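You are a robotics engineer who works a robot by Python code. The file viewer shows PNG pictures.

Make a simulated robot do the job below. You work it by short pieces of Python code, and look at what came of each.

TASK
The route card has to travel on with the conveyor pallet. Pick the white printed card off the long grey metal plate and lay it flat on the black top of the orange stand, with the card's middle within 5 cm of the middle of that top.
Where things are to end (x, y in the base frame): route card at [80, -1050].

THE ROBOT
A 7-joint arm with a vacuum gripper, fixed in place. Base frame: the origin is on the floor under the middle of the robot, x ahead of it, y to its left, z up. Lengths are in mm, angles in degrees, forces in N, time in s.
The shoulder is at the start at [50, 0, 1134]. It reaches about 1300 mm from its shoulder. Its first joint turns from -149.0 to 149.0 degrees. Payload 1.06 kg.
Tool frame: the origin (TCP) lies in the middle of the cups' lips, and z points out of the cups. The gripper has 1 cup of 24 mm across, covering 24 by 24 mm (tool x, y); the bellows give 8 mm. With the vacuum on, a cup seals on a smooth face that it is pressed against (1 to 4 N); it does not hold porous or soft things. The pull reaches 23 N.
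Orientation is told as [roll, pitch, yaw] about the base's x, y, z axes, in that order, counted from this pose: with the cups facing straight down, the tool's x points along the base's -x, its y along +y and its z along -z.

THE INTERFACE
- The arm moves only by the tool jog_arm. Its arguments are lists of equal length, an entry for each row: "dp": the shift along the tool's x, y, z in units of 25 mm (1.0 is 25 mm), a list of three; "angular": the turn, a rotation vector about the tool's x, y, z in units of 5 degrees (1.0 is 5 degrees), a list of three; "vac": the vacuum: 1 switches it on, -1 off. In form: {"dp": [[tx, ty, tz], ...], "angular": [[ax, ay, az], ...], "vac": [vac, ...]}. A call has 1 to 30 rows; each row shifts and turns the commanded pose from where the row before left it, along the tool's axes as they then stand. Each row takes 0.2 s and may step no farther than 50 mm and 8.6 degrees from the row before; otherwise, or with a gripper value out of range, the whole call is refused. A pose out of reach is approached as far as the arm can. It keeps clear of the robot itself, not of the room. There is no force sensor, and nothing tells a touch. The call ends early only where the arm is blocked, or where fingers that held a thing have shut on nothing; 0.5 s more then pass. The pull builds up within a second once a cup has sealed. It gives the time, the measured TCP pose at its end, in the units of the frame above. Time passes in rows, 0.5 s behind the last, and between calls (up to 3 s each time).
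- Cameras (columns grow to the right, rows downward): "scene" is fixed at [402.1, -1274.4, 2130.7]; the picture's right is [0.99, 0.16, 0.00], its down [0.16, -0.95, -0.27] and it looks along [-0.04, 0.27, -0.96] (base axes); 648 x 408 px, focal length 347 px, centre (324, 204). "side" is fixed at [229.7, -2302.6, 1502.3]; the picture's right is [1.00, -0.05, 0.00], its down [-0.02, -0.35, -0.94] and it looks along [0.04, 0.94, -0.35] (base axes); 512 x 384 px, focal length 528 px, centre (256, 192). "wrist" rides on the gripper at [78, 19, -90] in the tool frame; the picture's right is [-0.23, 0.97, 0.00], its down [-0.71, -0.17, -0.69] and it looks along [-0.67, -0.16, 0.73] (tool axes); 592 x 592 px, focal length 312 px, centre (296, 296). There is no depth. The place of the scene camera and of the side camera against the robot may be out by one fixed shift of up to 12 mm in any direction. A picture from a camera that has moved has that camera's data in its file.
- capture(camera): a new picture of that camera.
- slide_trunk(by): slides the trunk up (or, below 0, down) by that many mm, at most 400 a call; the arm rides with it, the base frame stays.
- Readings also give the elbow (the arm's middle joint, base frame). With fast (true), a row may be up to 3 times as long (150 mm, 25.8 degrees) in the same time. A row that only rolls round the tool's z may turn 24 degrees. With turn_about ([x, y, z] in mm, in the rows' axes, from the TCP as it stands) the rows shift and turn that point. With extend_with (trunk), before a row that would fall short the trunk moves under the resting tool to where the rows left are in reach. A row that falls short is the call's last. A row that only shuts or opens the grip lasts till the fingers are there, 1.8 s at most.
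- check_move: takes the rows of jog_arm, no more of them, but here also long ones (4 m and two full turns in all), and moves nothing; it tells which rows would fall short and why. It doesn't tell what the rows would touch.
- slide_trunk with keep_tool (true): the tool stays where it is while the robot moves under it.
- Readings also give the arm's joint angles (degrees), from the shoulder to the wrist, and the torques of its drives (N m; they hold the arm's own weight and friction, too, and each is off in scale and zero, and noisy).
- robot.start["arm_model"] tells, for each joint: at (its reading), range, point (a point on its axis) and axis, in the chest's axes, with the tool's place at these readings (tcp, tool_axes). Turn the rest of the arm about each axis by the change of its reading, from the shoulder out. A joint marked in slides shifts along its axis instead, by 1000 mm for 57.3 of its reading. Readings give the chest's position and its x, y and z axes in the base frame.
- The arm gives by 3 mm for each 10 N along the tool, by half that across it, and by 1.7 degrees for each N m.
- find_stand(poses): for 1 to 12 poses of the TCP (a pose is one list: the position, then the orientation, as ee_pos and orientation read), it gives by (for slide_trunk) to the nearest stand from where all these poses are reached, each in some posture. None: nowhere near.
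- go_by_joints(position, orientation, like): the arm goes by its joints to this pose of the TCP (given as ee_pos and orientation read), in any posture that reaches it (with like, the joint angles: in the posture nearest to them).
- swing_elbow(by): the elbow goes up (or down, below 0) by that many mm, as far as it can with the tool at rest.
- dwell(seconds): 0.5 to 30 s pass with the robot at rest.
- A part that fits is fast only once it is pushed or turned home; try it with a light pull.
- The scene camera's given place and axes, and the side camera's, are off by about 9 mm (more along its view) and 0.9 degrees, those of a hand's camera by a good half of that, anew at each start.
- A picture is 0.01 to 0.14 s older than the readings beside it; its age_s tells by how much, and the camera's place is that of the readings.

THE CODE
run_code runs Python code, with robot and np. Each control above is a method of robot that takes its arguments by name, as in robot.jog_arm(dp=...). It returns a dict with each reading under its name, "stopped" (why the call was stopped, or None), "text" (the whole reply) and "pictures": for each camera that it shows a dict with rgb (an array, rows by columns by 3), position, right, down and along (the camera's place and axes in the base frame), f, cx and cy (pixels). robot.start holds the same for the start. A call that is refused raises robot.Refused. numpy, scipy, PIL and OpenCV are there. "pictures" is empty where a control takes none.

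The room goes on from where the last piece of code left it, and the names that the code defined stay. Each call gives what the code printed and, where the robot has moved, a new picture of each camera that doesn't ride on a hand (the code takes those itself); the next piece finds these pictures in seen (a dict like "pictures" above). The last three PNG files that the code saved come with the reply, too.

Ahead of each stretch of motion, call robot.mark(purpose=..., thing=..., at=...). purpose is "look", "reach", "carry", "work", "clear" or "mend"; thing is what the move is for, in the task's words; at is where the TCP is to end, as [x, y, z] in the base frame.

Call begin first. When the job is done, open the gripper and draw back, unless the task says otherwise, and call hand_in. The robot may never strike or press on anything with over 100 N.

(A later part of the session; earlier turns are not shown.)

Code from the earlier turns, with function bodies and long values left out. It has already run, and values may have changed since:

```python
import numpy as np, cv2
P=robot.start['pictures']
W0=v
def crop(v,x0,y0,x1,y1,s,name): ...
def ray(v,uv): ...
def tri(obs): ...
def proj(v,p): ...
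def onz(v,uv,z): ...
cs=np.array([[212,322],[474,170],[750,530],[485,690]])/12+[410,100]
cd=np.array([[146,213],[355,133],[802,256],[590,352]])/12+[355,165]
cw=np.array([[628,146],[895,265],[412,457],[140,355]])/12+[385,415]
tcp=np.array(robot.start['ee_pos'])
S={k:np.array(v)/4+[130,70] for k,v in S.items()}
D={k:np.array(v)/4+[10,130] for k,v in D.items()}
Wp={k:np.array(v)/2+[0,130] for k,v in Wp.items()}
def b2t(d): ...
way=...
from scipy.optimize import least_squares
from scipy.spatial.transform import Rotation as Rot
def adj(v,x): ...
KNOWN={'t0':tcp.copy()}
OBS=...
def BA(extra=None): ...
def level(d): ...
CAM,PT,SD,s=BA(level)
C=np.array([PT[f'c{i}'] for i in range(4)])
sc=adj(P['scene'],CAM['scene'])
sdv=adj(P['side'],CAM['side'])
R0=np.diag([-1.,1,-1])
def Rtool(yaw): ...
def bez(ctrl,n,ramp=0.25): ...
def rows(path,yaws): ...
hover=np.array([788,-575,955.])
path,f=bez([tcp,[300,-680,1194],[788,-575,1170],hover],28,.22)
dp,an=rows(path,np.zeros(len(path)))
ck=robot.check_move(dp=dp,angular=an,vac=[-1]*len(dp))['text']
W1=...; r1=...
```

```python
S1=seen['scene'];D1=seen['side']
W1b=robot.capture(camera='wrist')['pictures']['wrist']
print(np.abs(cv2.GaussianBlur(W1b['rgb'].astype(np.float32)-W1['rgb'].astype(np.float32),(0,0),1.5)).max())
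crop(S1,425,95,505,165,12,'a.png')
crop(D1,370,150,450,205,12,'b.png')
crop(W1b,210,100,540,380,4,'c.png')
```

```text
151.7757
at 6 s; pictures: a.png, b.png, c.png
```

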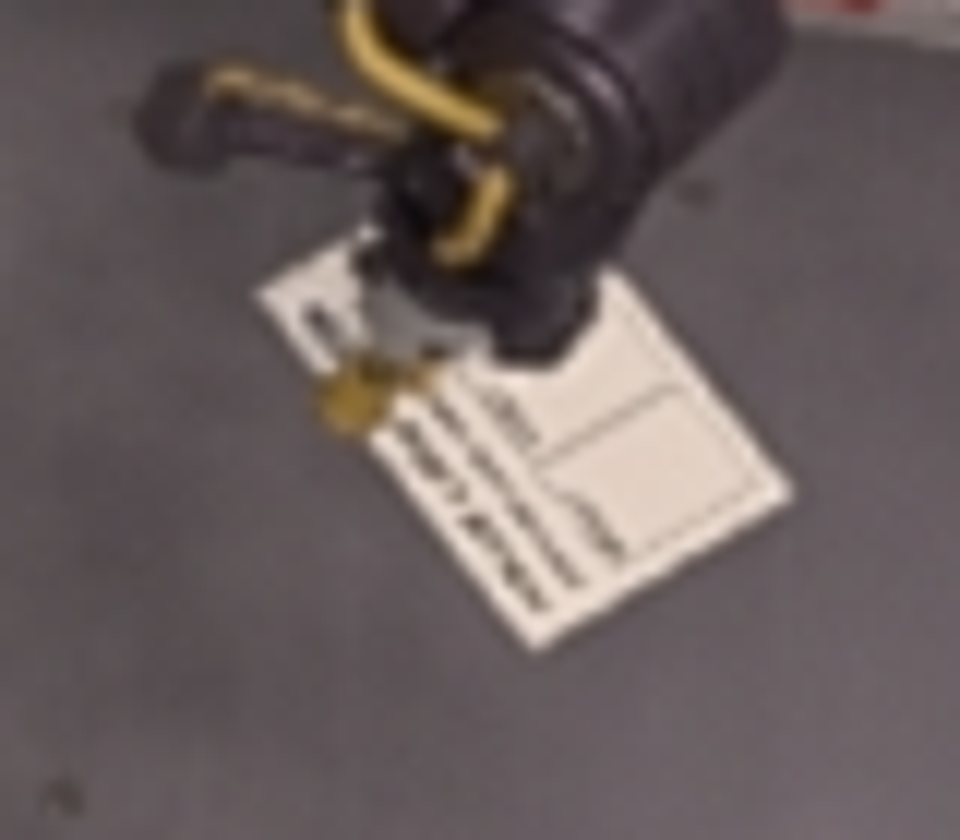

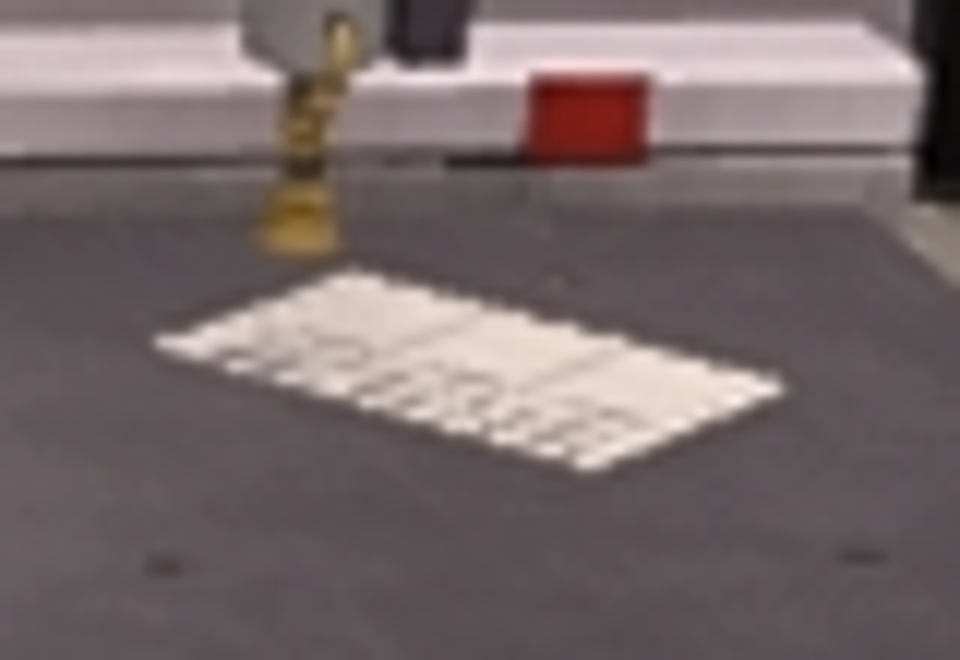

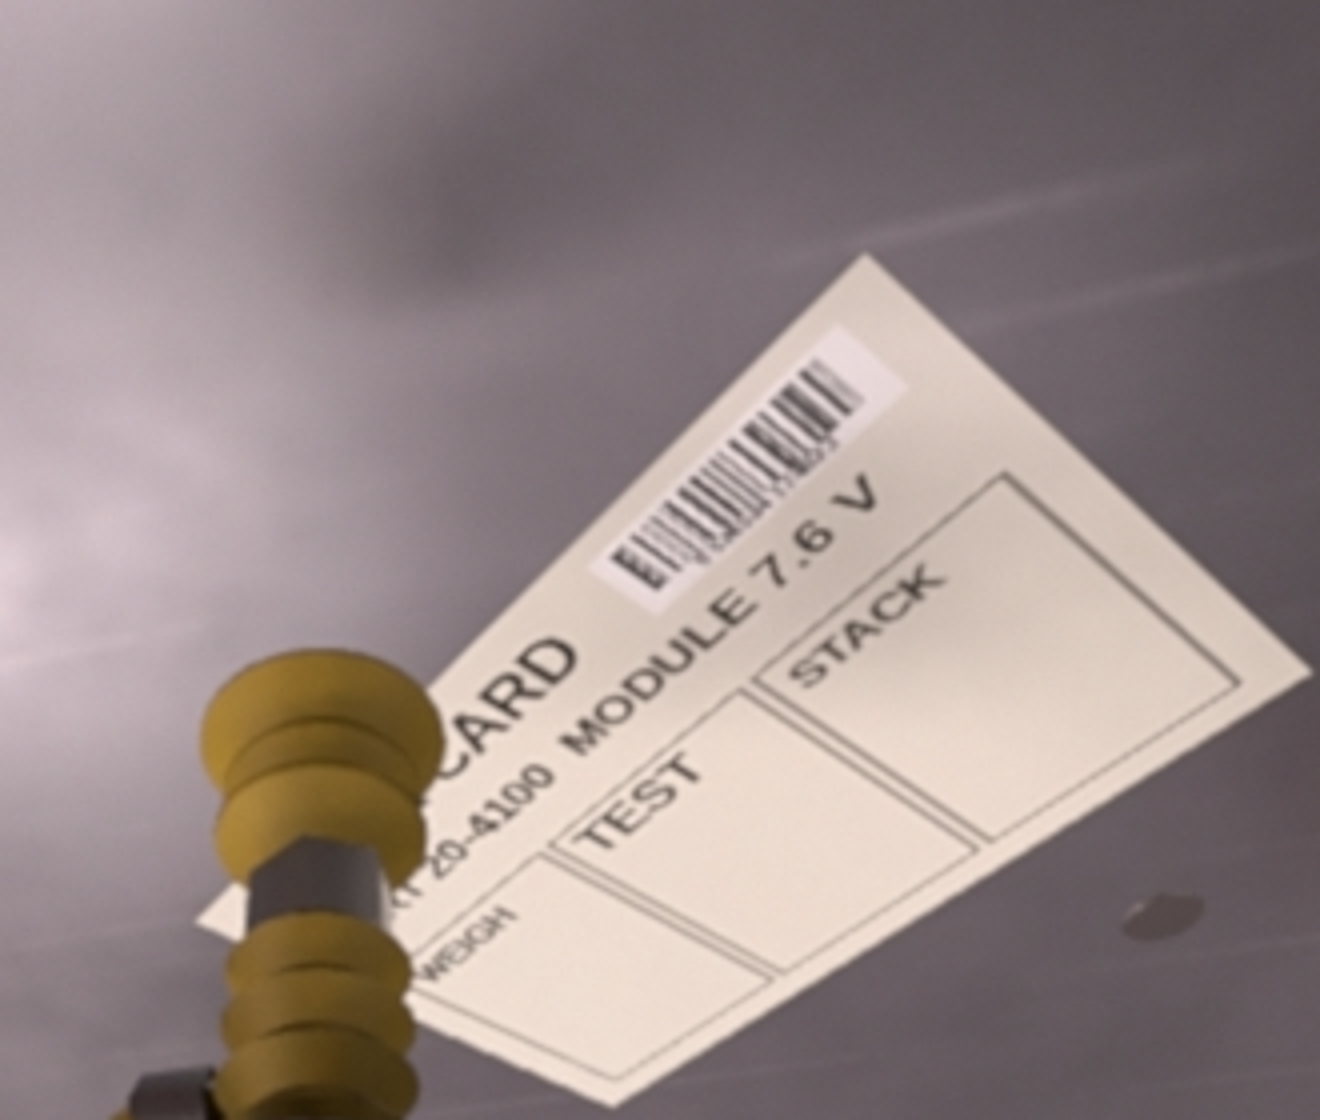

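```python
def cap(c):
    r=robot.capture(camera=c);return r['pictures'][c]
def cardmask(v,box,th):
    x0,y0,x1,y1=box
    a=v['rgb'][y0:y1,x0:x1].astype(int)
    m=((a[...,1]>th)&(a[...,1]-a[...,2]>4)).astype(np.uint8)
    n,l,st,ce=cv2.connectedComponentsWithStats(m)
    i=1+np.argmax(st[1:,4]);return st[i],ce[i]+[x0,y0]
W1c=cap('wrist');S2=cap('scene');D2=cap('side');W1d=cap('wrist')
for v in (W1,W1b,W1c,W1d): print(cardmask(v,(200,90,580,378),140),v['position'])
for v in (S1,S2): print(cardmask(v,(425,105,510,165),150))
for v in (D1,D2): print(cardmask(v,(370,168,460,205),150))
crop(S2,425,95,505,165,12,'a.png')
crop(D2,370,150,450,205,12,'b.png')
crop(W1d,0,0,592,592,2,'c.png')
```

```text
(array([   29,    29,   291,   245, 26307], dtype=int32), array([387.8 , 251.48])) [ 709.5 -556.1 1043.7]
(array([  106,    74,   231,   212, 22958], dtype=int32), array([410.67, 280.31])) [ 709.4 -556.1 1043.8]
(array([  106,    74,   231,   212, 22906], dtype=int32), array([410.7 , 280.36])) [ 709.4 -556.1 1043.8]
(array([  106,    75,   231,   211, 22741], dtype=int32), array([410.9 , 280.45])) [ 709.4 -556.1 1043.8]
(array([ 31,  13,  34,  31, 512], dtype=int32), array([473.25, 133.37]))
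(array([ 32,  12,  34,  31, 518], dtype=int32), array([474.18, 132.88]))
(array([ 18,   5,  45,  16, 365], dtype=int32), array([410.31, 180.27]))
(array([ 19,   5,  45,  15, 363], dtype=int32), array([411.3 , 179.91]))
at 6 s; pictures: a.png, b.png, c.png
```

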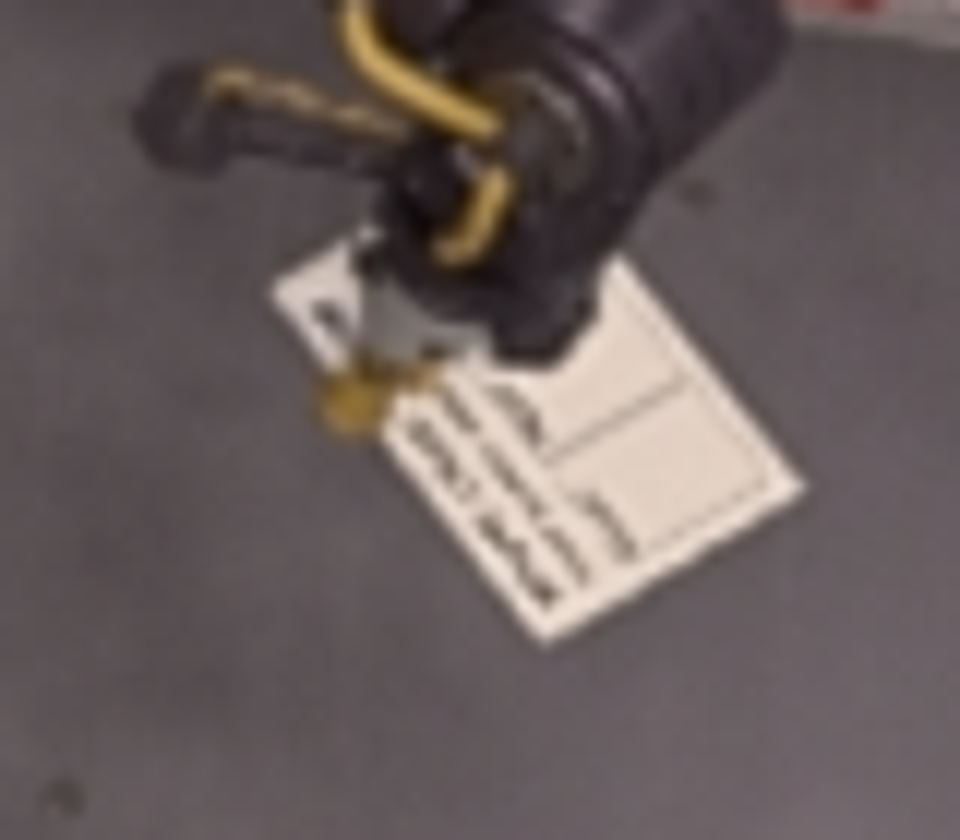

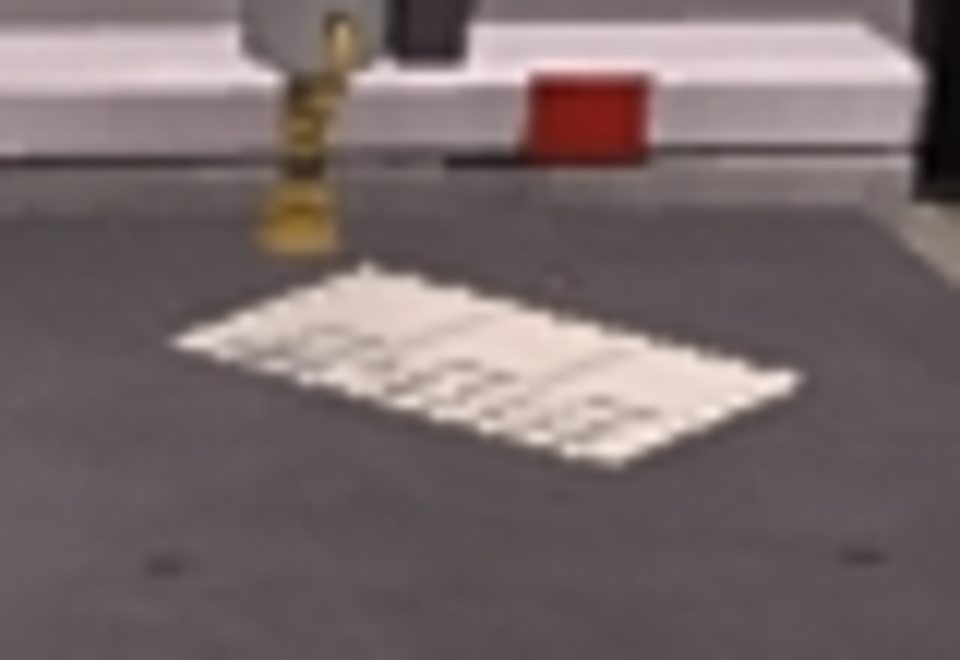

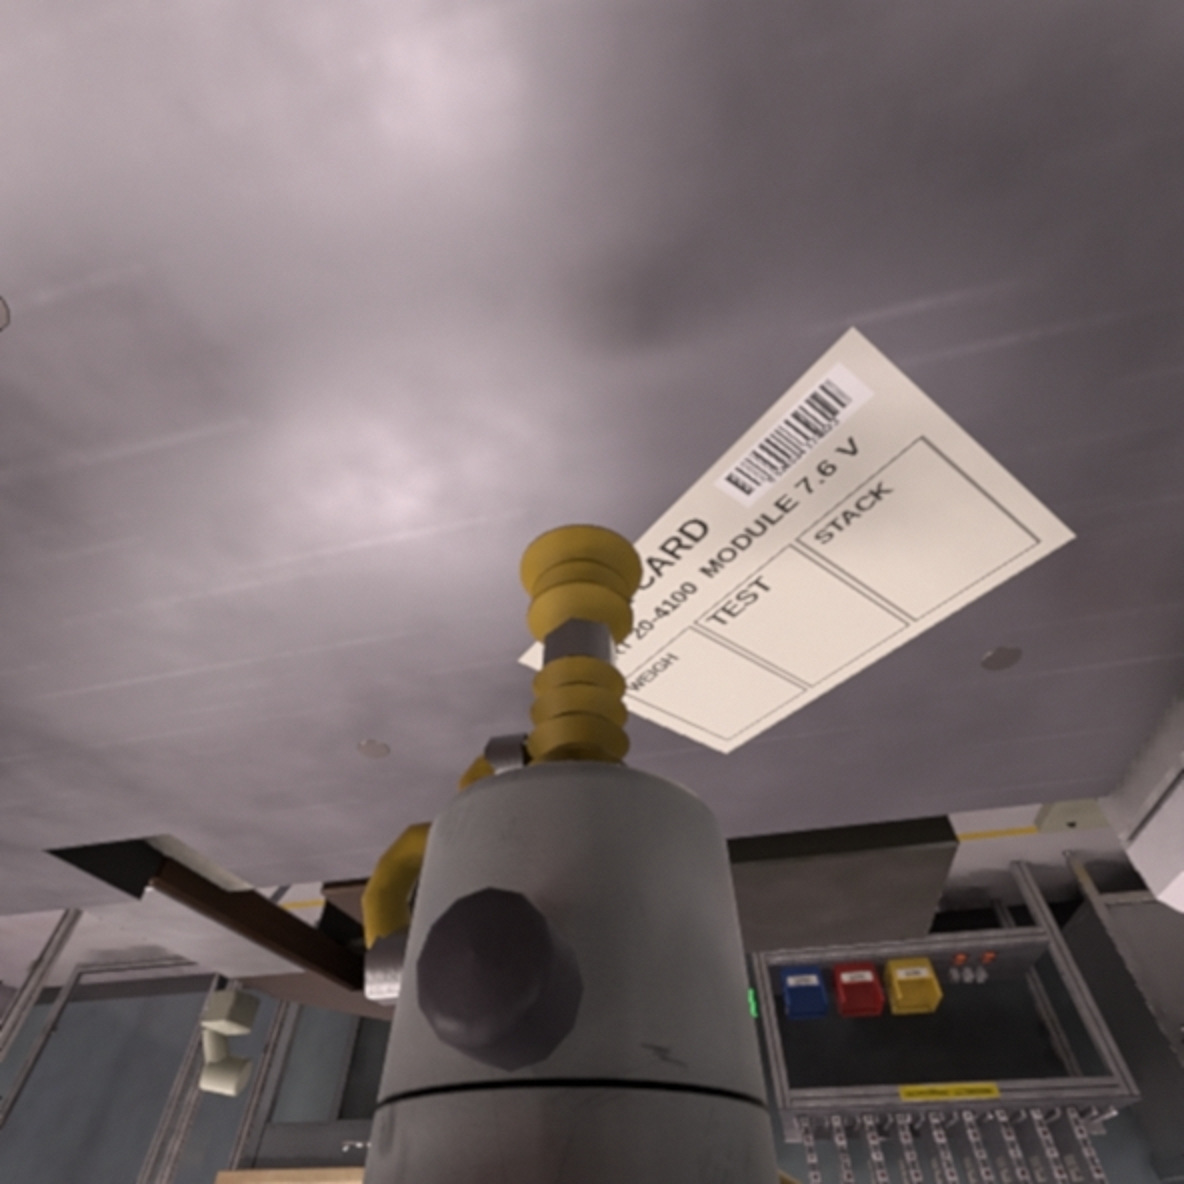

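```python
tcp1=np.array(r1['ee_pos'])
dw=np.array([[866,252],[1315,672],[613,1108],[194,921]])/4+[210,100]
ds={0:(268,288),2:(808,487),3:(544,648)}
dd=np.array([[168,343],[368,264],[808,379],[612,468]])/12+[370,150]
for i in range(4):
    OBS+=[('wrist',W1d,f'd{i}',dw[i],.5),('side',D2,f'd{i}',dd[i],.6)]
    if i in ds: OBS.append(('scene',S2,f'd{i}',np.array(ds[i])/12+[425,95],.4))
KNOWN['t1']=tcp1
OBS+=[('scene',S2,'t1',np.array([352,405])/12+[425,95],.4),('side',D2,'t1',np.array([299,241])/12+[370,150],.4),('wrist',W1d,'t1',np.array([290.4,287.6]),2)]
def ex(d):
    z=np.array([d[k][2] for k in S]);C=np.array([d[f'c{i}'] for i in range(4)]);E=np.array([d[f'd{i}'] for i in range(4)])
    c=np.r_[C[:,2],E[:,2]]
    lc=np.linalg.norm(C-np.roll(C,1,0),axis=1);le=np.linalg.norm(E-np.roll(E,1,0),axis=1)
    return np.r_[(z-z.mean())/.5,(c-c.mean())/.2,(lc-le)/2,(E[0]+E[2]-E[1]-E[3])/.2,(np.linalg.norm(E[0]-E[2])-np.linalg.norm(E[1]-E[3]))/.2]
CAM,PT,SD,s=BA(ex)
print(CAM,s.cost)
E=np.array([PT[f'd{i}'] for i in range(4)]);print(E,SD['d0'],E.mean(0),np.linalg.norm(E-np.roll(E,1,0),axis=1))
print('stand',np.mean([PT[k] for k in S],0))
for z in (890,895,900,905):
    Q=np.array([onz(W1d,u,z) for u in dw]);print(z,Q.mean(0),np.linalg.norm(Q-np.roll(Q,1,0),axis=1),np.linalg.norm(Q[0]-Q[2]),np.linalg.norm(Q[1]-Q[3]))
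AM=robot.start['arm_model']
def FK(q):
    p=np.array(AM['tcp'])
    for i in range(6,-1,-1):
        dq=q[i]-AM['at'][i];a=np.array(AM['axis'][i]);o=np.array(AM['point'][i])
        p=p+a*dq*1000/57.3 if AM['slides'][i] else o+Rot.from_rotvec(a*np.radians(dq)).apply(p-o)
    return p
print(FK(r1['joint angles'])+r1['chest position'])
```

```text
{'scene': array([ 1.08, -0.58, -7.94,  0.15, -0.03,  0.27]), 'side': array([ 1.37,  0.42,  9.8 ,  0.46, -0.21, -0.05]), 'wrist': array([ 2.44, -0.42, -9.02, -0.43, -0.09,  0.22])} 21.783548396443702
[[ 772.82 -505.51  900.43]
 [ 855.16 -436.06  900.43]
 [ 952.54 -551.61  900.41]
 [ 870.15 -621.05  900.39]] [0.86 0.93 1.13] [ 862.67 -528.56  900.41] [151.07 107.71 151.11 107.75]
stand [   82.51 -1056.9   1005.85]
890 [ 869.9  -531.26  890.  ] [153.62 109.27 153.47 109.18] 187.5987013666177 189.25619793544143
895 [ 864.69 -532.07  895.  ] [148.62 105.71 148.48 105.63] 181.49991393597338 183.1035257008692
900 [ 859.47 -532.87  900.  ] [143.63 102.16 143.49 102.08] 175.40112650532913 176.95085346629705
905 [ 854.25 -533.68  905.  ] [138.64  98.61 138.5   98.53] 169.30233907468485 170.79818123172484
[ 786.83 -574.21  953.74]
at 6 s; pictures: none, as the robot has not moved
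```

```python
sc=adj(P['scene'],CAM['scene']);sdv=adj(P['side'],CAM['side'])
print('cup',tri([(sc,np.array([352,405])/12+[425,95]),(sdv,np.array([299,241])/12+[370,150])]))
for i in ds: print(tri([(sc,np.array(ds[i])/12+[425,95]),(sdv,dd[i])]))
for i in range(4): print(tri([(sc,cs[i]),(sdv,cd[i])]))
# plate's screw marks seen by wrist and scene
wv=adj(W1d,CAM['wrist'])
for a,b in [((1001/2,658/2),np.array([694,190])/12+[425,95]),((373/2,747/2),(961/2,337/2))]:
    print(tri([(wv,a),(sc,b)]),tri([(W1d,a),(sc,b)]))
```

```text
cup (array([ 786.98, -575.54,  953.56]), [np.float64(0.4), np.float64(0.4)])
(array([ 773.61, -504.77,  899.53]), [np.float64(0.4), np.float64(0.4)])
(array([ 952.14, -550.29,  900.68]), [np.float64(0.3), np.float64(0.3)])
(array([ 869.96, -620.51,  898.89]), [np.float64(0.7), np.float64(0.7)])
(array([ 699.5 , -552.79,  901.01]), [np.float64(0.4), np.float64(0.4)])
(array([ 780.73, -483.4 ,  901.93]), [np.float64(0.3), np.float64(0.3)])
(array([ 878.03, -600.06,  901.13]), [np.float64(0.8), np.float64(0.8)])
(array([ 796.54, -668.17,  897.99]), [np.float64(0.4), np.float64(0.4)])
(array([ 911.72, -446.61,  900.34]), [np.float64(0.4), np.float64(0.4)]) (array([ 912.47, -448.45,  896.82]), [np.float64(3.9), np.float64(3.9)])
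(array([ 909.99, -698.54,  902.08]), [np.float64(1.6), np.float64(1.6)]) (array([ 910.64, -697.48,  898.43]), [np.float64(2.5), np.float64(2.5)])
at 6 s; pictures: none, as the robot has not moved
```

```python
cur=np.array([787.3,-574.5,953.8])
goal=np.array([862.5,-529,896.])
path,f=bez([cur,[835,-546,950],[862.5,-529,945],[862.5,-529,925],[862.5,-529,908]],7,.35)
path=np.vstack([path,[862.5,-529,903],[862.5,-529,899],goal])
dp,an=rows(path,np.zeros(len(path)));print(path)
vac=[-1]*7+[1]*3
robot.mark(purpose='reach',thing='route card',at=goal.tolist())
r2=robot.jog_arm(dp=dp,angular=an,vac=vac);print(r2['text'])
W2=cap('wrist');print(W2['position'])
crop(W2,0,0,592,592,2,'a.png')
```

```text
[[ 787.3  -574.5   953.8 ]
 [ 793.06 -571.06  953.32]
 [ 808.02 -562.08  951.83]
 [ 826.14 -551.15  949.01]
 [ 843.77 -540.45  943.61]
 [ 858.34 -531.56  931.34]
 [ 862.4  -529.06  914.73]
 [ 862.5  -529.    908.  ]
 [ 862.5  -529.    903.  ]
 [ 862.5  -529.    899.  ]
 [ 862.5  -529.    896.  ]]
t: 8.7
ee_pos: [864.4, -528.2, 899.5]
orientation: [0.0, 0.1, 0.1]
joint angles: [33.0, 87.5, 13.9, 14.2, -0.1, -87.6, -33.1]
joint torques: [1.09, 26.93, -2.22, -2.24, 0.28, 0.01, 0.22]
elbow: [780.3, -472.4, 1096.5]
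joints allow a turn about the tool's z of: [200.0, -140.0]
trunk travel left (down, up): [-629.0, 81.0]
chest position: [0.5, 1.0, 1133.9]
chest axes: [[1.0, 0.0, 0.0005], [0.0, 1.0, -0.0003], [-0.0005, 0.0003, 1.0]]
[ 785.4 -509.1  989.8]
at 9 s; pictures: scene, side, a.png
```

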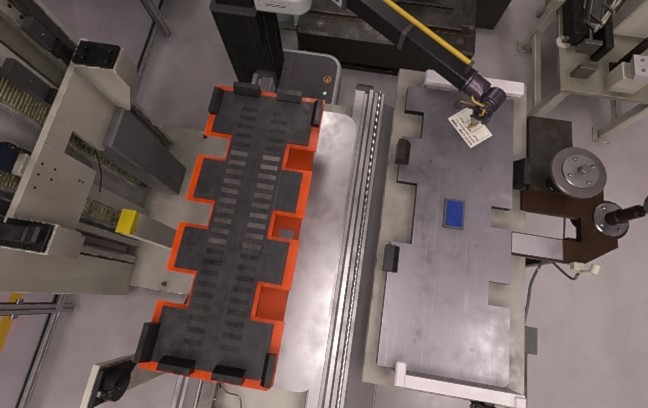

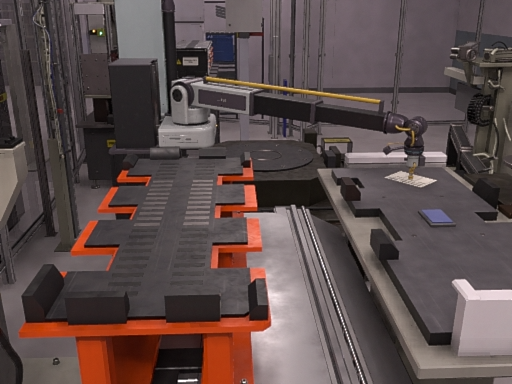

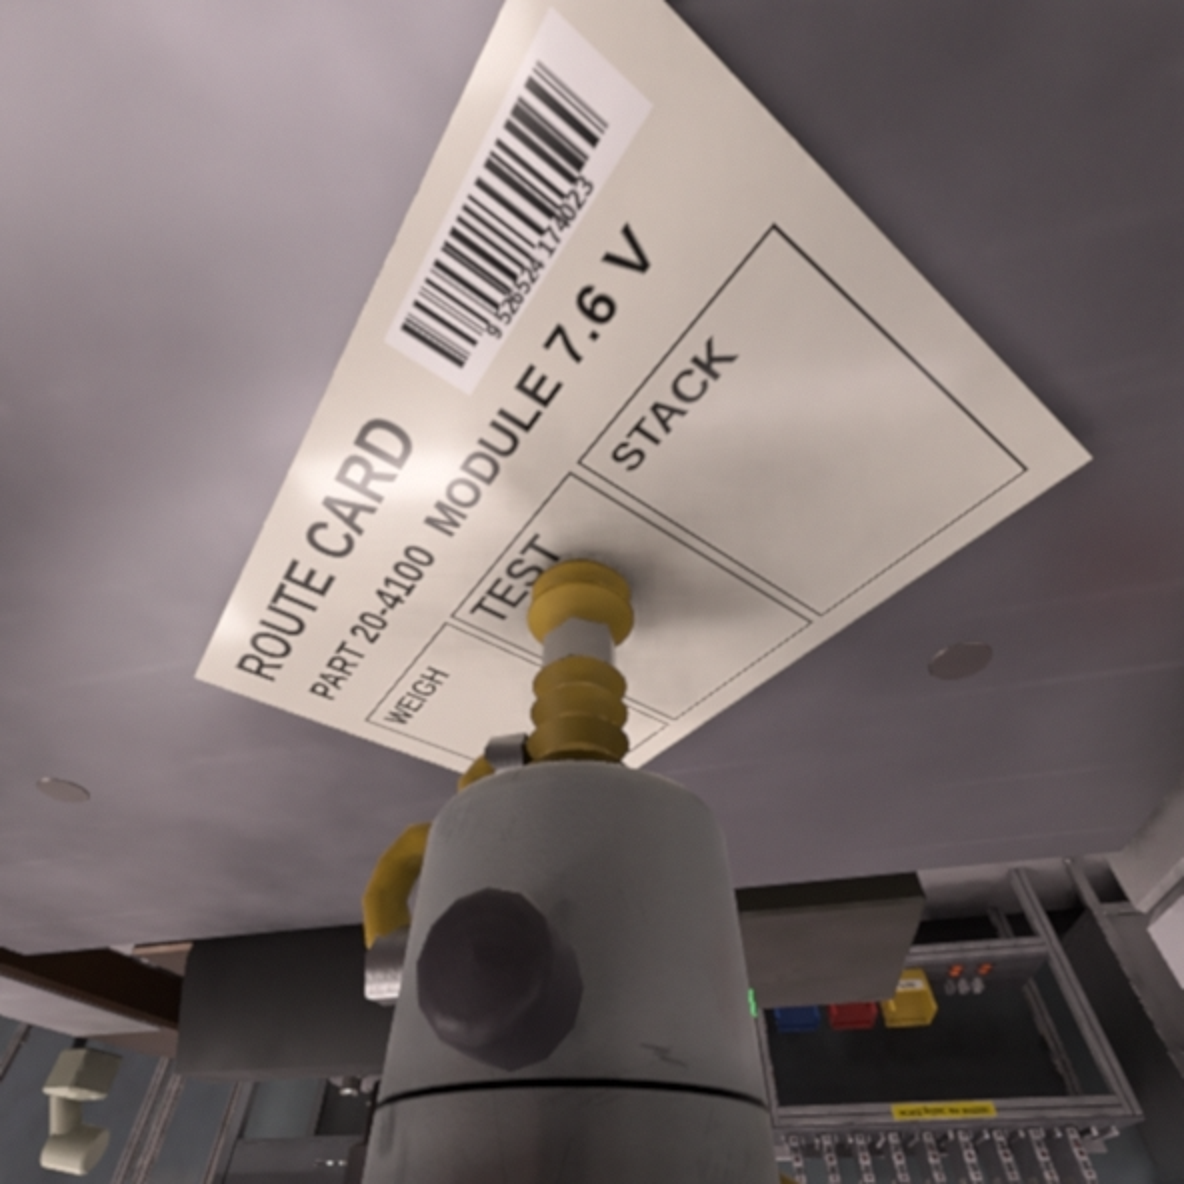

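```python
W2b=cap('wrist');print(W2b['position'])
crop(W2b,0,0,592,592,2,'a.png')
wv=adj(W2,CAM['wrist'])
for z in (898,900,902,904,906,908):
    a=onz(wv,(1093/2,458/2),z);b=onz(wv,(194/2,677/2),z);print(z,np.linalg.norm(a-b),(a+b)/2)
print(np.linalg.norm(E[1]-E[3]))
w1=adj(W1d,CAM['wrist'])
print(tri([(w1,(1001/2,658/2)),(wv,(960/2,660/2))]),tri([(w1,(373/2,747/2)),(wv,(63/2,790/2))]))
print('long side',np.degrees(np.arctan2(*(E[2]-E[1])[1::-1])))
zt=1005.8
for n,u in dict(nl1=(342,522),nl2=(312,637),nr1=(571,560),nr2=(547,676),far=(555,104),near=(292,1203)).items():
    print(n,onz(sc,np.array(u)/4+[130,70],zt))
```

```text
[ 785.4 -509.1  989.8]
898 200.04691388553525 [ 867.77 -531.58  898.  ]
900 195.96751927620969 [ 865.97 -531.04  900.  ]
902 191.88812466688418 [ 864.17 -530.51  902.  ]
904 187.8087300575585 [ 862.38 -529.97  904.  ]
906 183.72933544823294 [ 860.58 -529.43  906.  ]
908 179.6499408389074 [ 858.78 -528.89  908.  ]
185.59459128564743
(array([ 902.11, -451.82,  907.05]), [np.float64(0.0), np.float64(0.0)]) (array([ 906.97, -697.83,  902.94]), [np.float64(0.2), np.float64(0.2)])
long side -49.87778836039669
nl1 [  -16.16 -1006.58  1005.8 ]
nl2 [  -16.51 -1107.55  1005.8 ]
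nr1 [  182.88 -1008.33  1005.8 ]
nr2 [  183.07 -1108.5   1005.8 ]
far [  80.75 -580.6  1005.8 ]
near [   76.16 -1528.61  1005.8 ]
at 9 s; pictures: a.png
```

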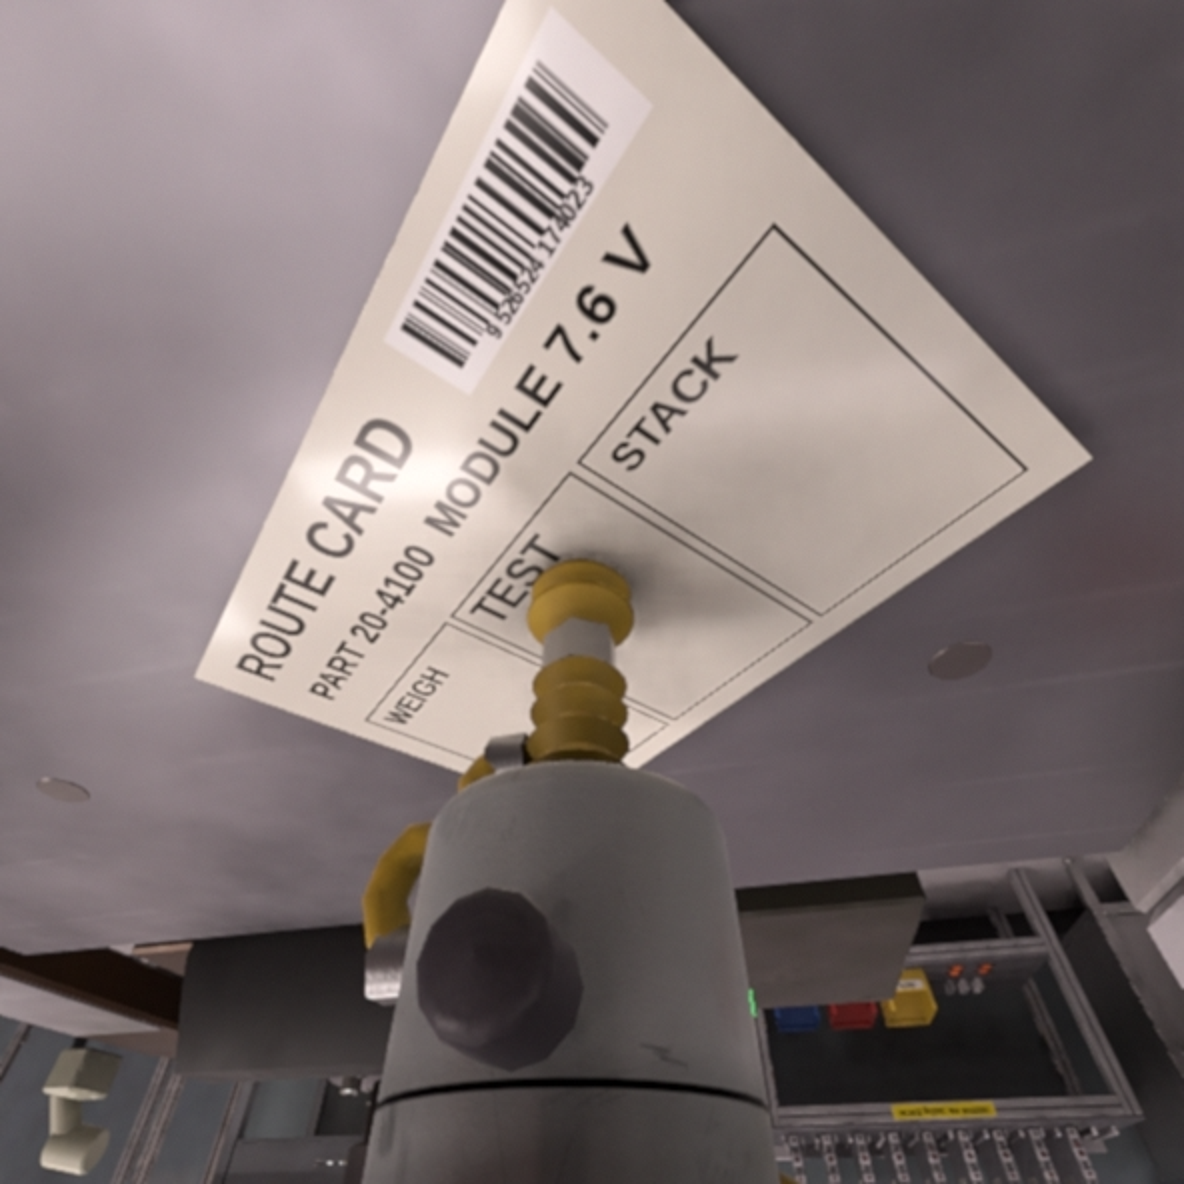

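```python
path,f=bez([goal,goal+[0,0,35],goal+[0,0,75]],5,.45)
dp,an=rows(path,np.zeros(len(path)));print(path)
robot.mark(purpose='carry',thing='route card',at=[82,-1053,1006])
r3=robot.jog_arm(dp=dp,angular=an,vac=[1]*len(dp));print(r3['text'])
W3=cap('wrist');print(W3['position'])
crop(W3,0,0,592,592,2,'a.png')
```

```text
[[ 862.5  -529.    896.  ]
 [ 862.5  -529.    903.51]
 [ 862.5  -529.    922.52]
 [ 862.5  -529.    944.48]
 [ 862.5  -529.    963.49]
 [ 862.5  -529.    971.  ]]
t: 10.1
ee_pos: [862.4, -528.6, 969.5]
orientation: [0.1, 0.2, 0.1]
joint angles: [33.0, 91.7, 13.9, 14.1, -0.1, -91.8, -33.1]
joint torques: [1.12, 53.47, 1.14, -0.12, 0.32, 0.01, 0.17]
elbow: [777.9, -473.6, 1159.0]
joints allow a turn about the tool's z of: [200.0, -140.0]
trunk travel left (down, up): [-629.0, 81.0]
chest position: [1.1, 0.6, 1133.7]
chest axes: [[1.0, 0.0, -0.0001], [0.0, 1.0, 0.0001], [0.0001, -0.0001, 1.0]]
[ 784.9 -507.5 1060.4]
at 10 s; pictures: scene, side, a.png
```

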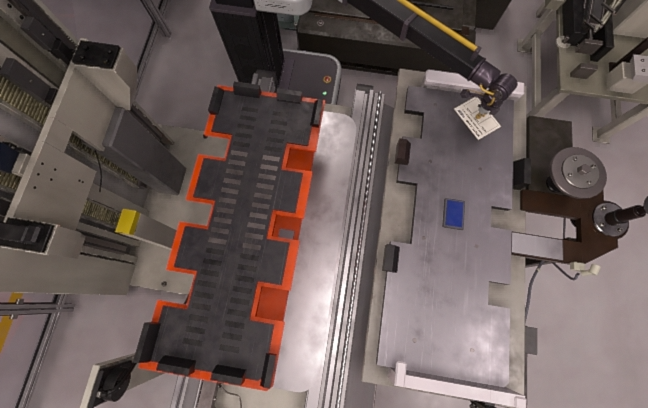

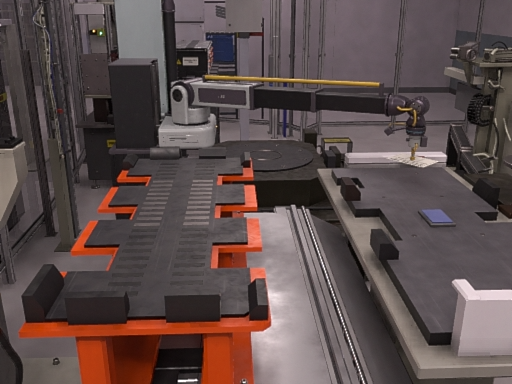

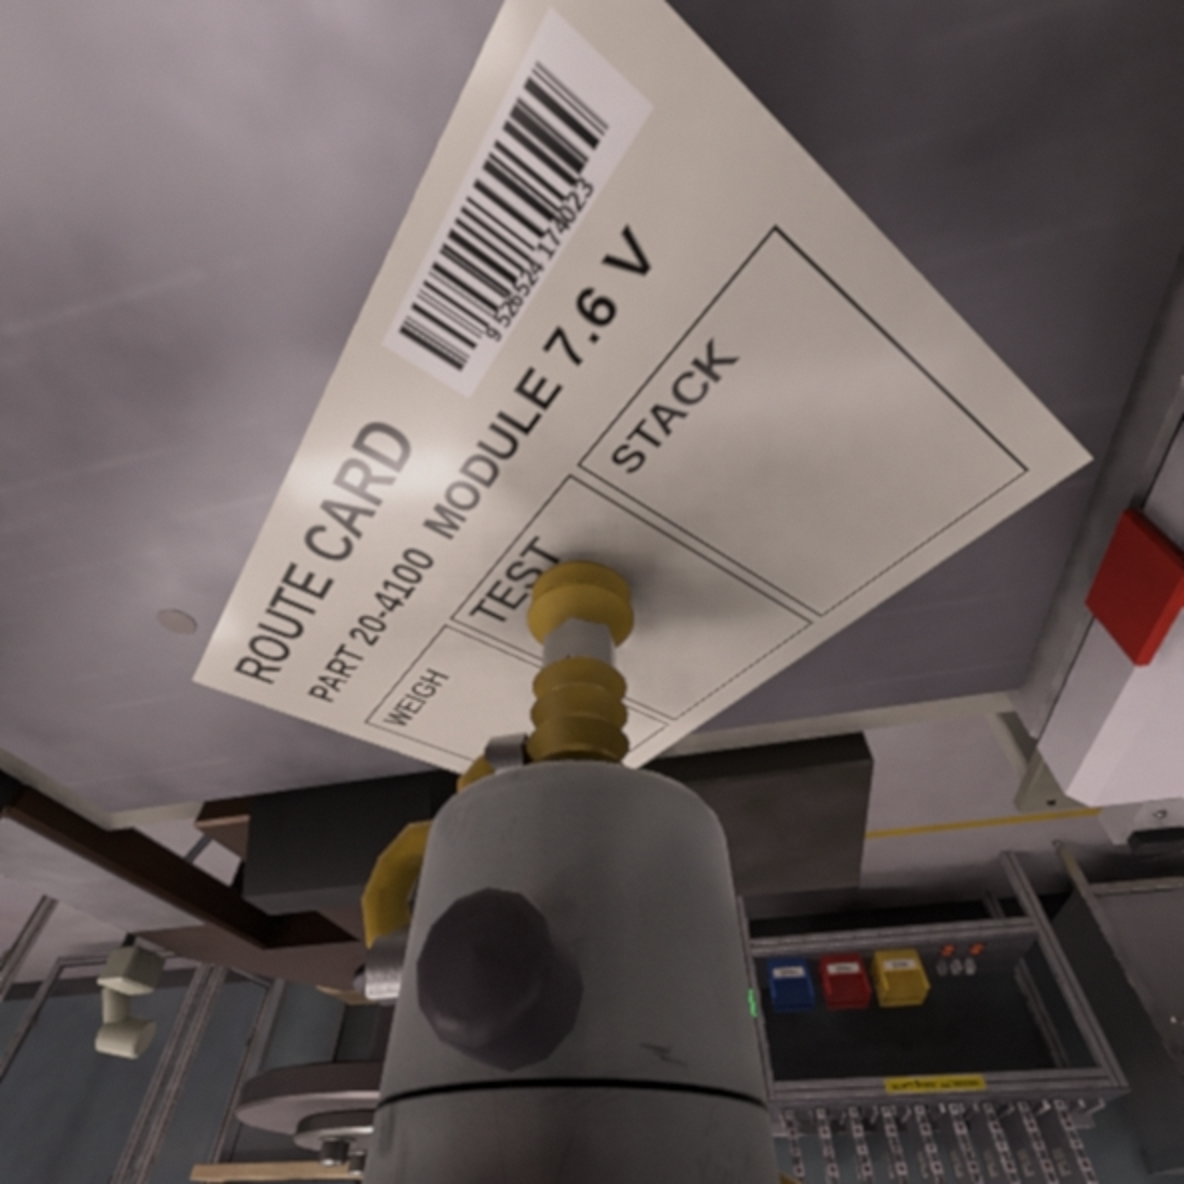

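```python
cur=goal+[0,0,75]
hov2=np.array([82,-1052,1036.])
path,f=bez([cur,[810,-565,1090],[300,-910,1110],[82,-1052,1140],hov2],27,.25)
yaws=-40*f
dp,an=rows(path,yaws);print(np.linalg.norm(dp,axis=1).max()*25);print(path[::2])
ck=robot.check_move(dp=dp,angular=an,vac=[1]*len(dp))['text'];print(ck)
if 'every row is in reach' in ck and np.linalg.norm(dp,axis=1).max()<2:
    robot.mark(purpose='carry',thing='route card',at=[82,-1052,1006])
    r4=robot.jog_arm(dp=dp,angular=an,vac=[1]*len(dp));print(r4['text'])
    W4=cap('wrist');print(W4['position'])
    crop(W4,0,0,592,592,2,'a.png')
```

```text
44.90347281062426
[[  862.5   -529.     971.  ]
 [  851.91  -536.23   986.96]
 [  811.29  -563.79  1016.08]
 [  746.85  -607.38  1041.47]
 [  674.18  -656.43  1060.47]
 [  600.64  -705.97  1074.67]
 [  526.67  -755.7   1085.68]
 [  452.44  -805.52  1094.18]
 [  378.    -855.37  1100.34]
 [  303.39  -905.23  1103.85]
 [  228.66  -955.02  1103.56]
 [  155.78 -1003.39  1096.1 ]
 [   99.47 -1040.55  1073.93]
 [   82.22 -1051.86  1041.2 ]]
every row is in reach
t: 15.9
ee_pos: [82.2, -1051.8, 1035.7]
orientation: [-0.2, 0.2, -40.0]
joint angles: [88.2, 95.2, 16.4, 16.6, -0.3, -95.1, -48.2]
joint torques: [1.26, 57.0, 4.23, 1.22, 0.31, 0.15, 0.13]
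elbow: [78.6, -950.8, 1220.7]
joints allow a turn about the tool's z of: [220.0, -120.0]
trunk travel left (down, up): [-629.0, 81.0]
chest position: [1.0, 0.4, 1133.7]
chest axes: [[1.0, 0.0, 0.0], [0.0, 1.0, 0.0003], [0.0, -0.0003, 1.0]]
[  35.3 -984.9 1126.2]
at 16 s; pictures: scene, side, a.png
```

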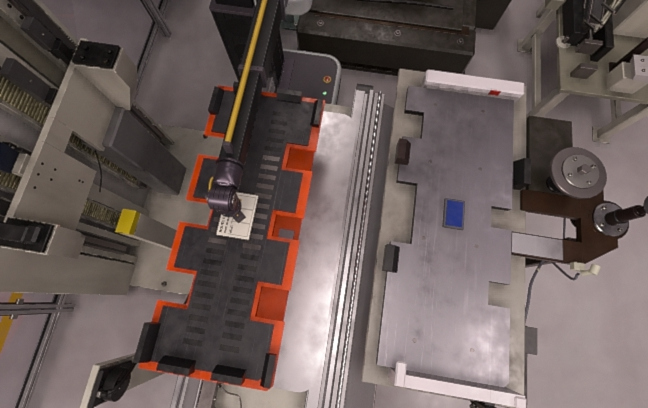

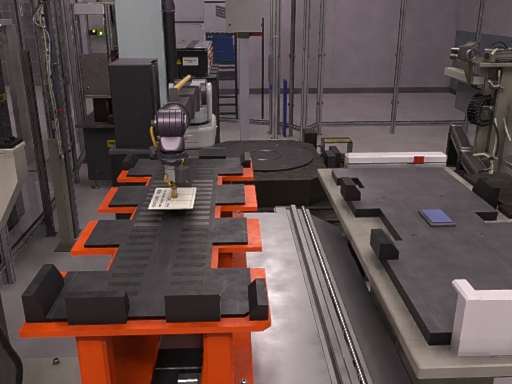

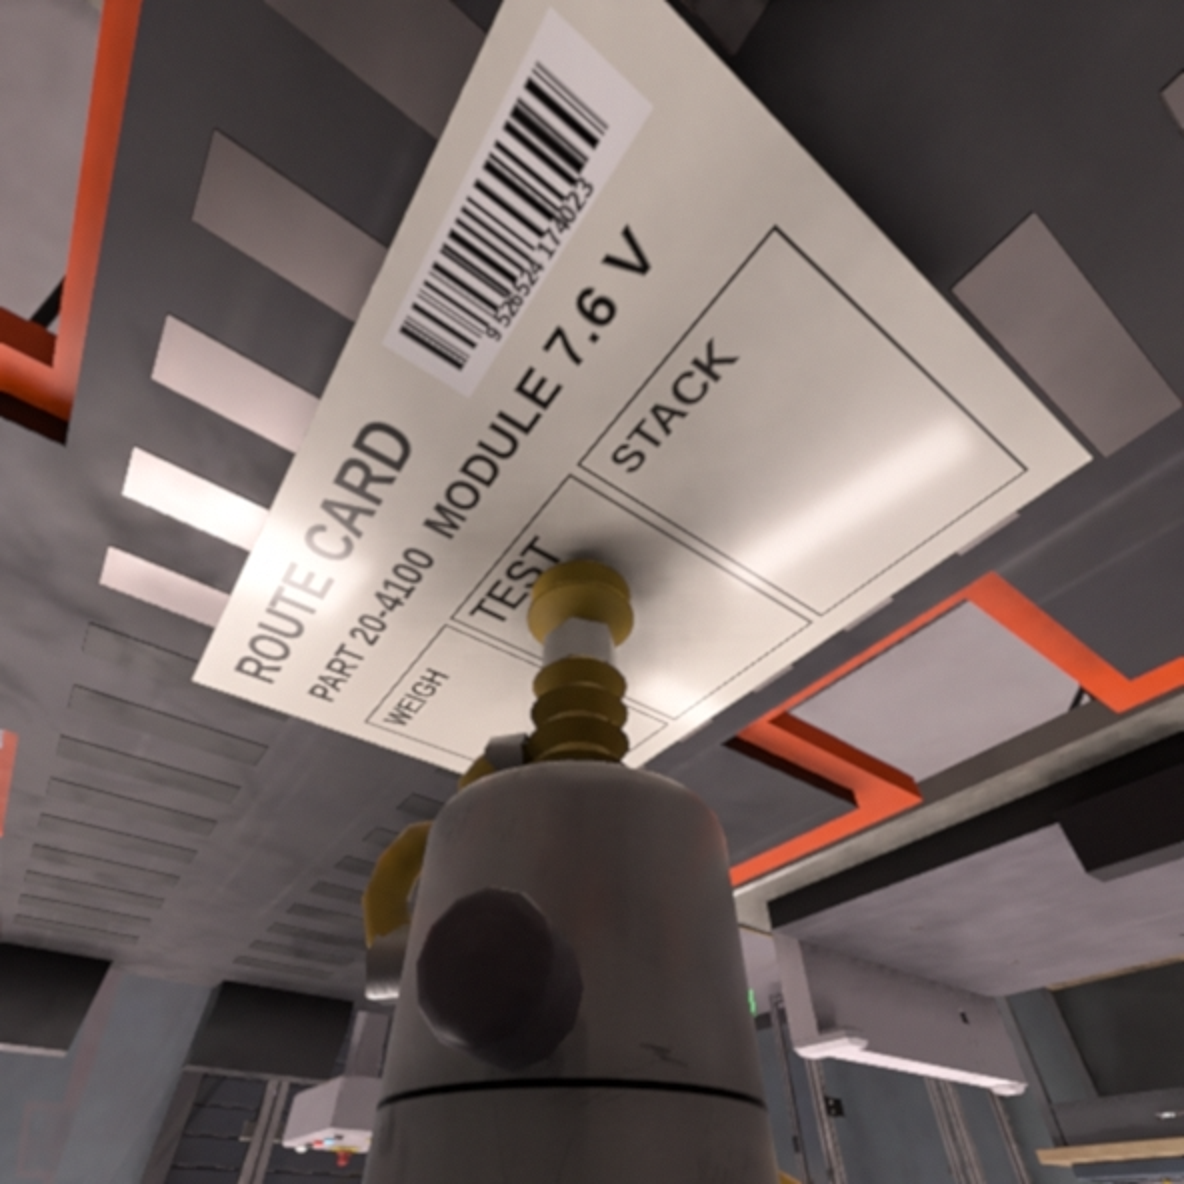

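```python
S4=seen['scene'];D4=seen['side']
W4=cap('wrist')
wv=adj(W4,CAM['wrist']);w0=adj(W0,CAM['wrist'])
N=dict(nl2=((66,446),(312,637),(160,402)),nr1=((994,570),(571,560),None),nr2=((723,743),(547,676),(322,540)),R2n=((1130,680),(663,570),None),R3f=((858,808),(637,690),(355,577)))
for k,(a,b,c) in N.items():
    a=np.array(a)/2;b=np.array(b)/4+[130,70]
    print(k,tri([(wv,a),(sc,b)]),onz(wv,a,1005.8),tri([(wv,a),(w0,np.array(c)/2+[0,130])]) if c else '')
crop(S4,195,180,305,260,10,'a.png')
crop(D4,135,165,215,225,12,'b.png')
```

```text
nl2 (array([  -17.9 , -1107.62,  1007.49]), [np.float64(1.9), np.float64(1.9)]) [  -20.68 -1109.98  1005.8 ] (array([  -19.22, -1106.38,  1009.03]), [np.float64(0.2), np.float64(0.2)])
nr1 (array([  183.72, -1006.33,  1006.92]), [np.float64(2.3), np.float64(2.3)]) [  186.22 -1004.46  1005.8 ] 
nr2 (array([  184.15, -1107.7 ,  1007.11]), [np.float64(1.3), np.float64(1.3)]) [  186.54 -1108.03  1005.8 ] (array([  187.75, -1106.53,  1005.31]), [np.float64(2.0), np.float64(2.0)])
R2n (array([  261.5 , -1004.41,  1007.86]), [np.float64(0.6), np.float64(0.6)]) [  265.63 -1004.28  1005.8 ] 
R3f (array([  259.48, -1107.47,  1008.6 ]), [np.float64(1.2), np.float64(1.2)]) [  265.36 -1109.42  1005.8 ] (array([  243.09, -1097.13,  1017.13]), [np.float64(0.7), np.float64(0.7)])
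at 16 s; pictures: a.png, b.png
```

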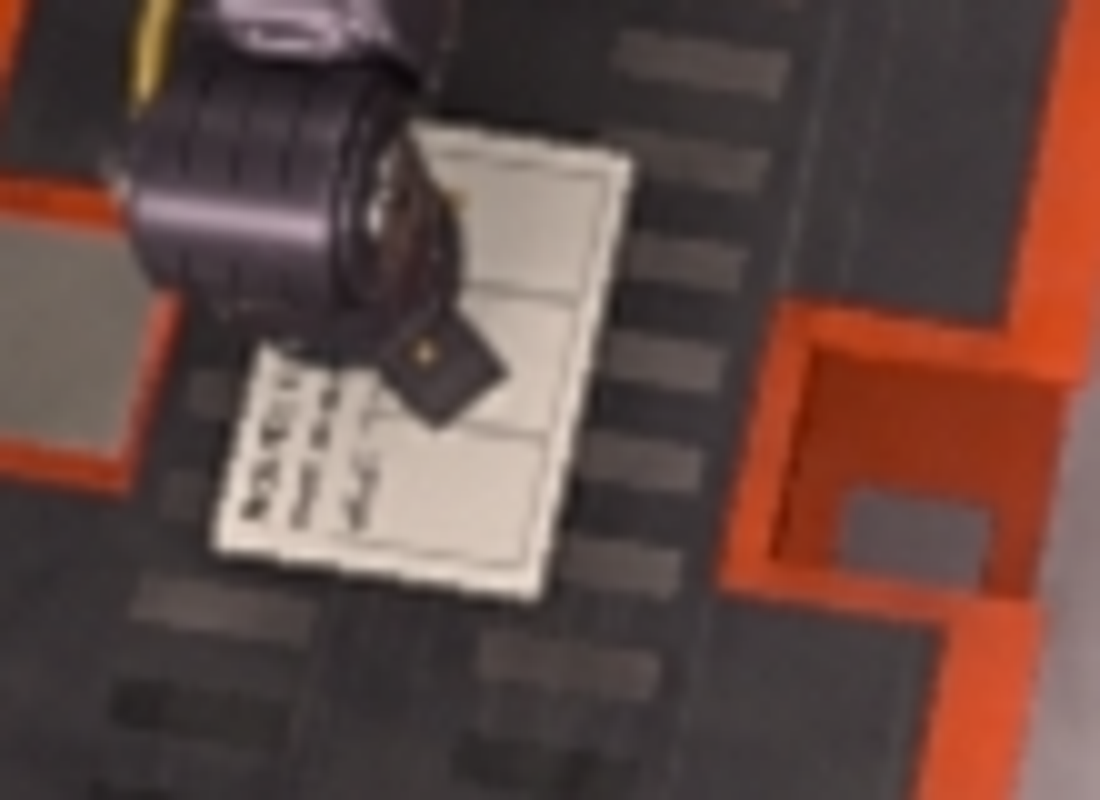

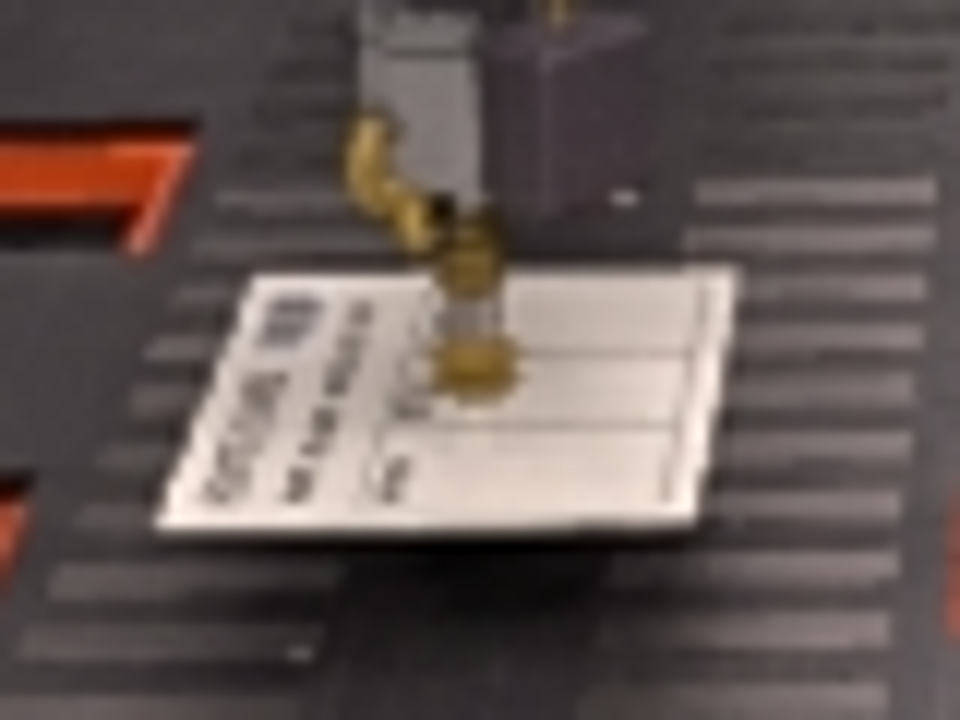

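```python
zs=[1036,1031,1022,1014,1009.5,1006.8,1005]
path=np.array([[82,-1052,z] for z in zs],float)
dp,an=rows(path,np.full(len(path),-40.))
robot.mark(purpose='carry',thing='route card',at=[82,-1052,1005])
r5=robot.jog_arm(dp=dp,angular=an,vac=[1]*len(dp));print(r5['text'])
W5=cap('wrist');print(W5['position'])
crop(W5,0,0,592,592,2,'a.png')
```

```text
t: 17.3
ee_pos: [82.6, -1051.6, 1008.4]
orientation: [-0.2, 0.1, -40.0]
joint angles: [88.2, 93.6, 16.4, 16.6, -0.2, -93.6, -48.2]
joint torques: [1.49, 32.7, -1.2, -2.04, 0.16, -0.45, 0.19]
elbow: [78.4, -951.1, 1195.7]
joints allow a turn about the tool's z of: [220.0, -120.0]
trunk travel left (down, up): [-629.0, 81.0]
chest position: [1.0, 0.6, 1133.8]
chest axes: [[1.0, 0.0, 0.0], [0.0, 1.0, 0.0], [0.0, 0.0, 1.0]]
[  35.6 -985.8 1097.6]
at 17 s; pictures: scene, side, a.png
```

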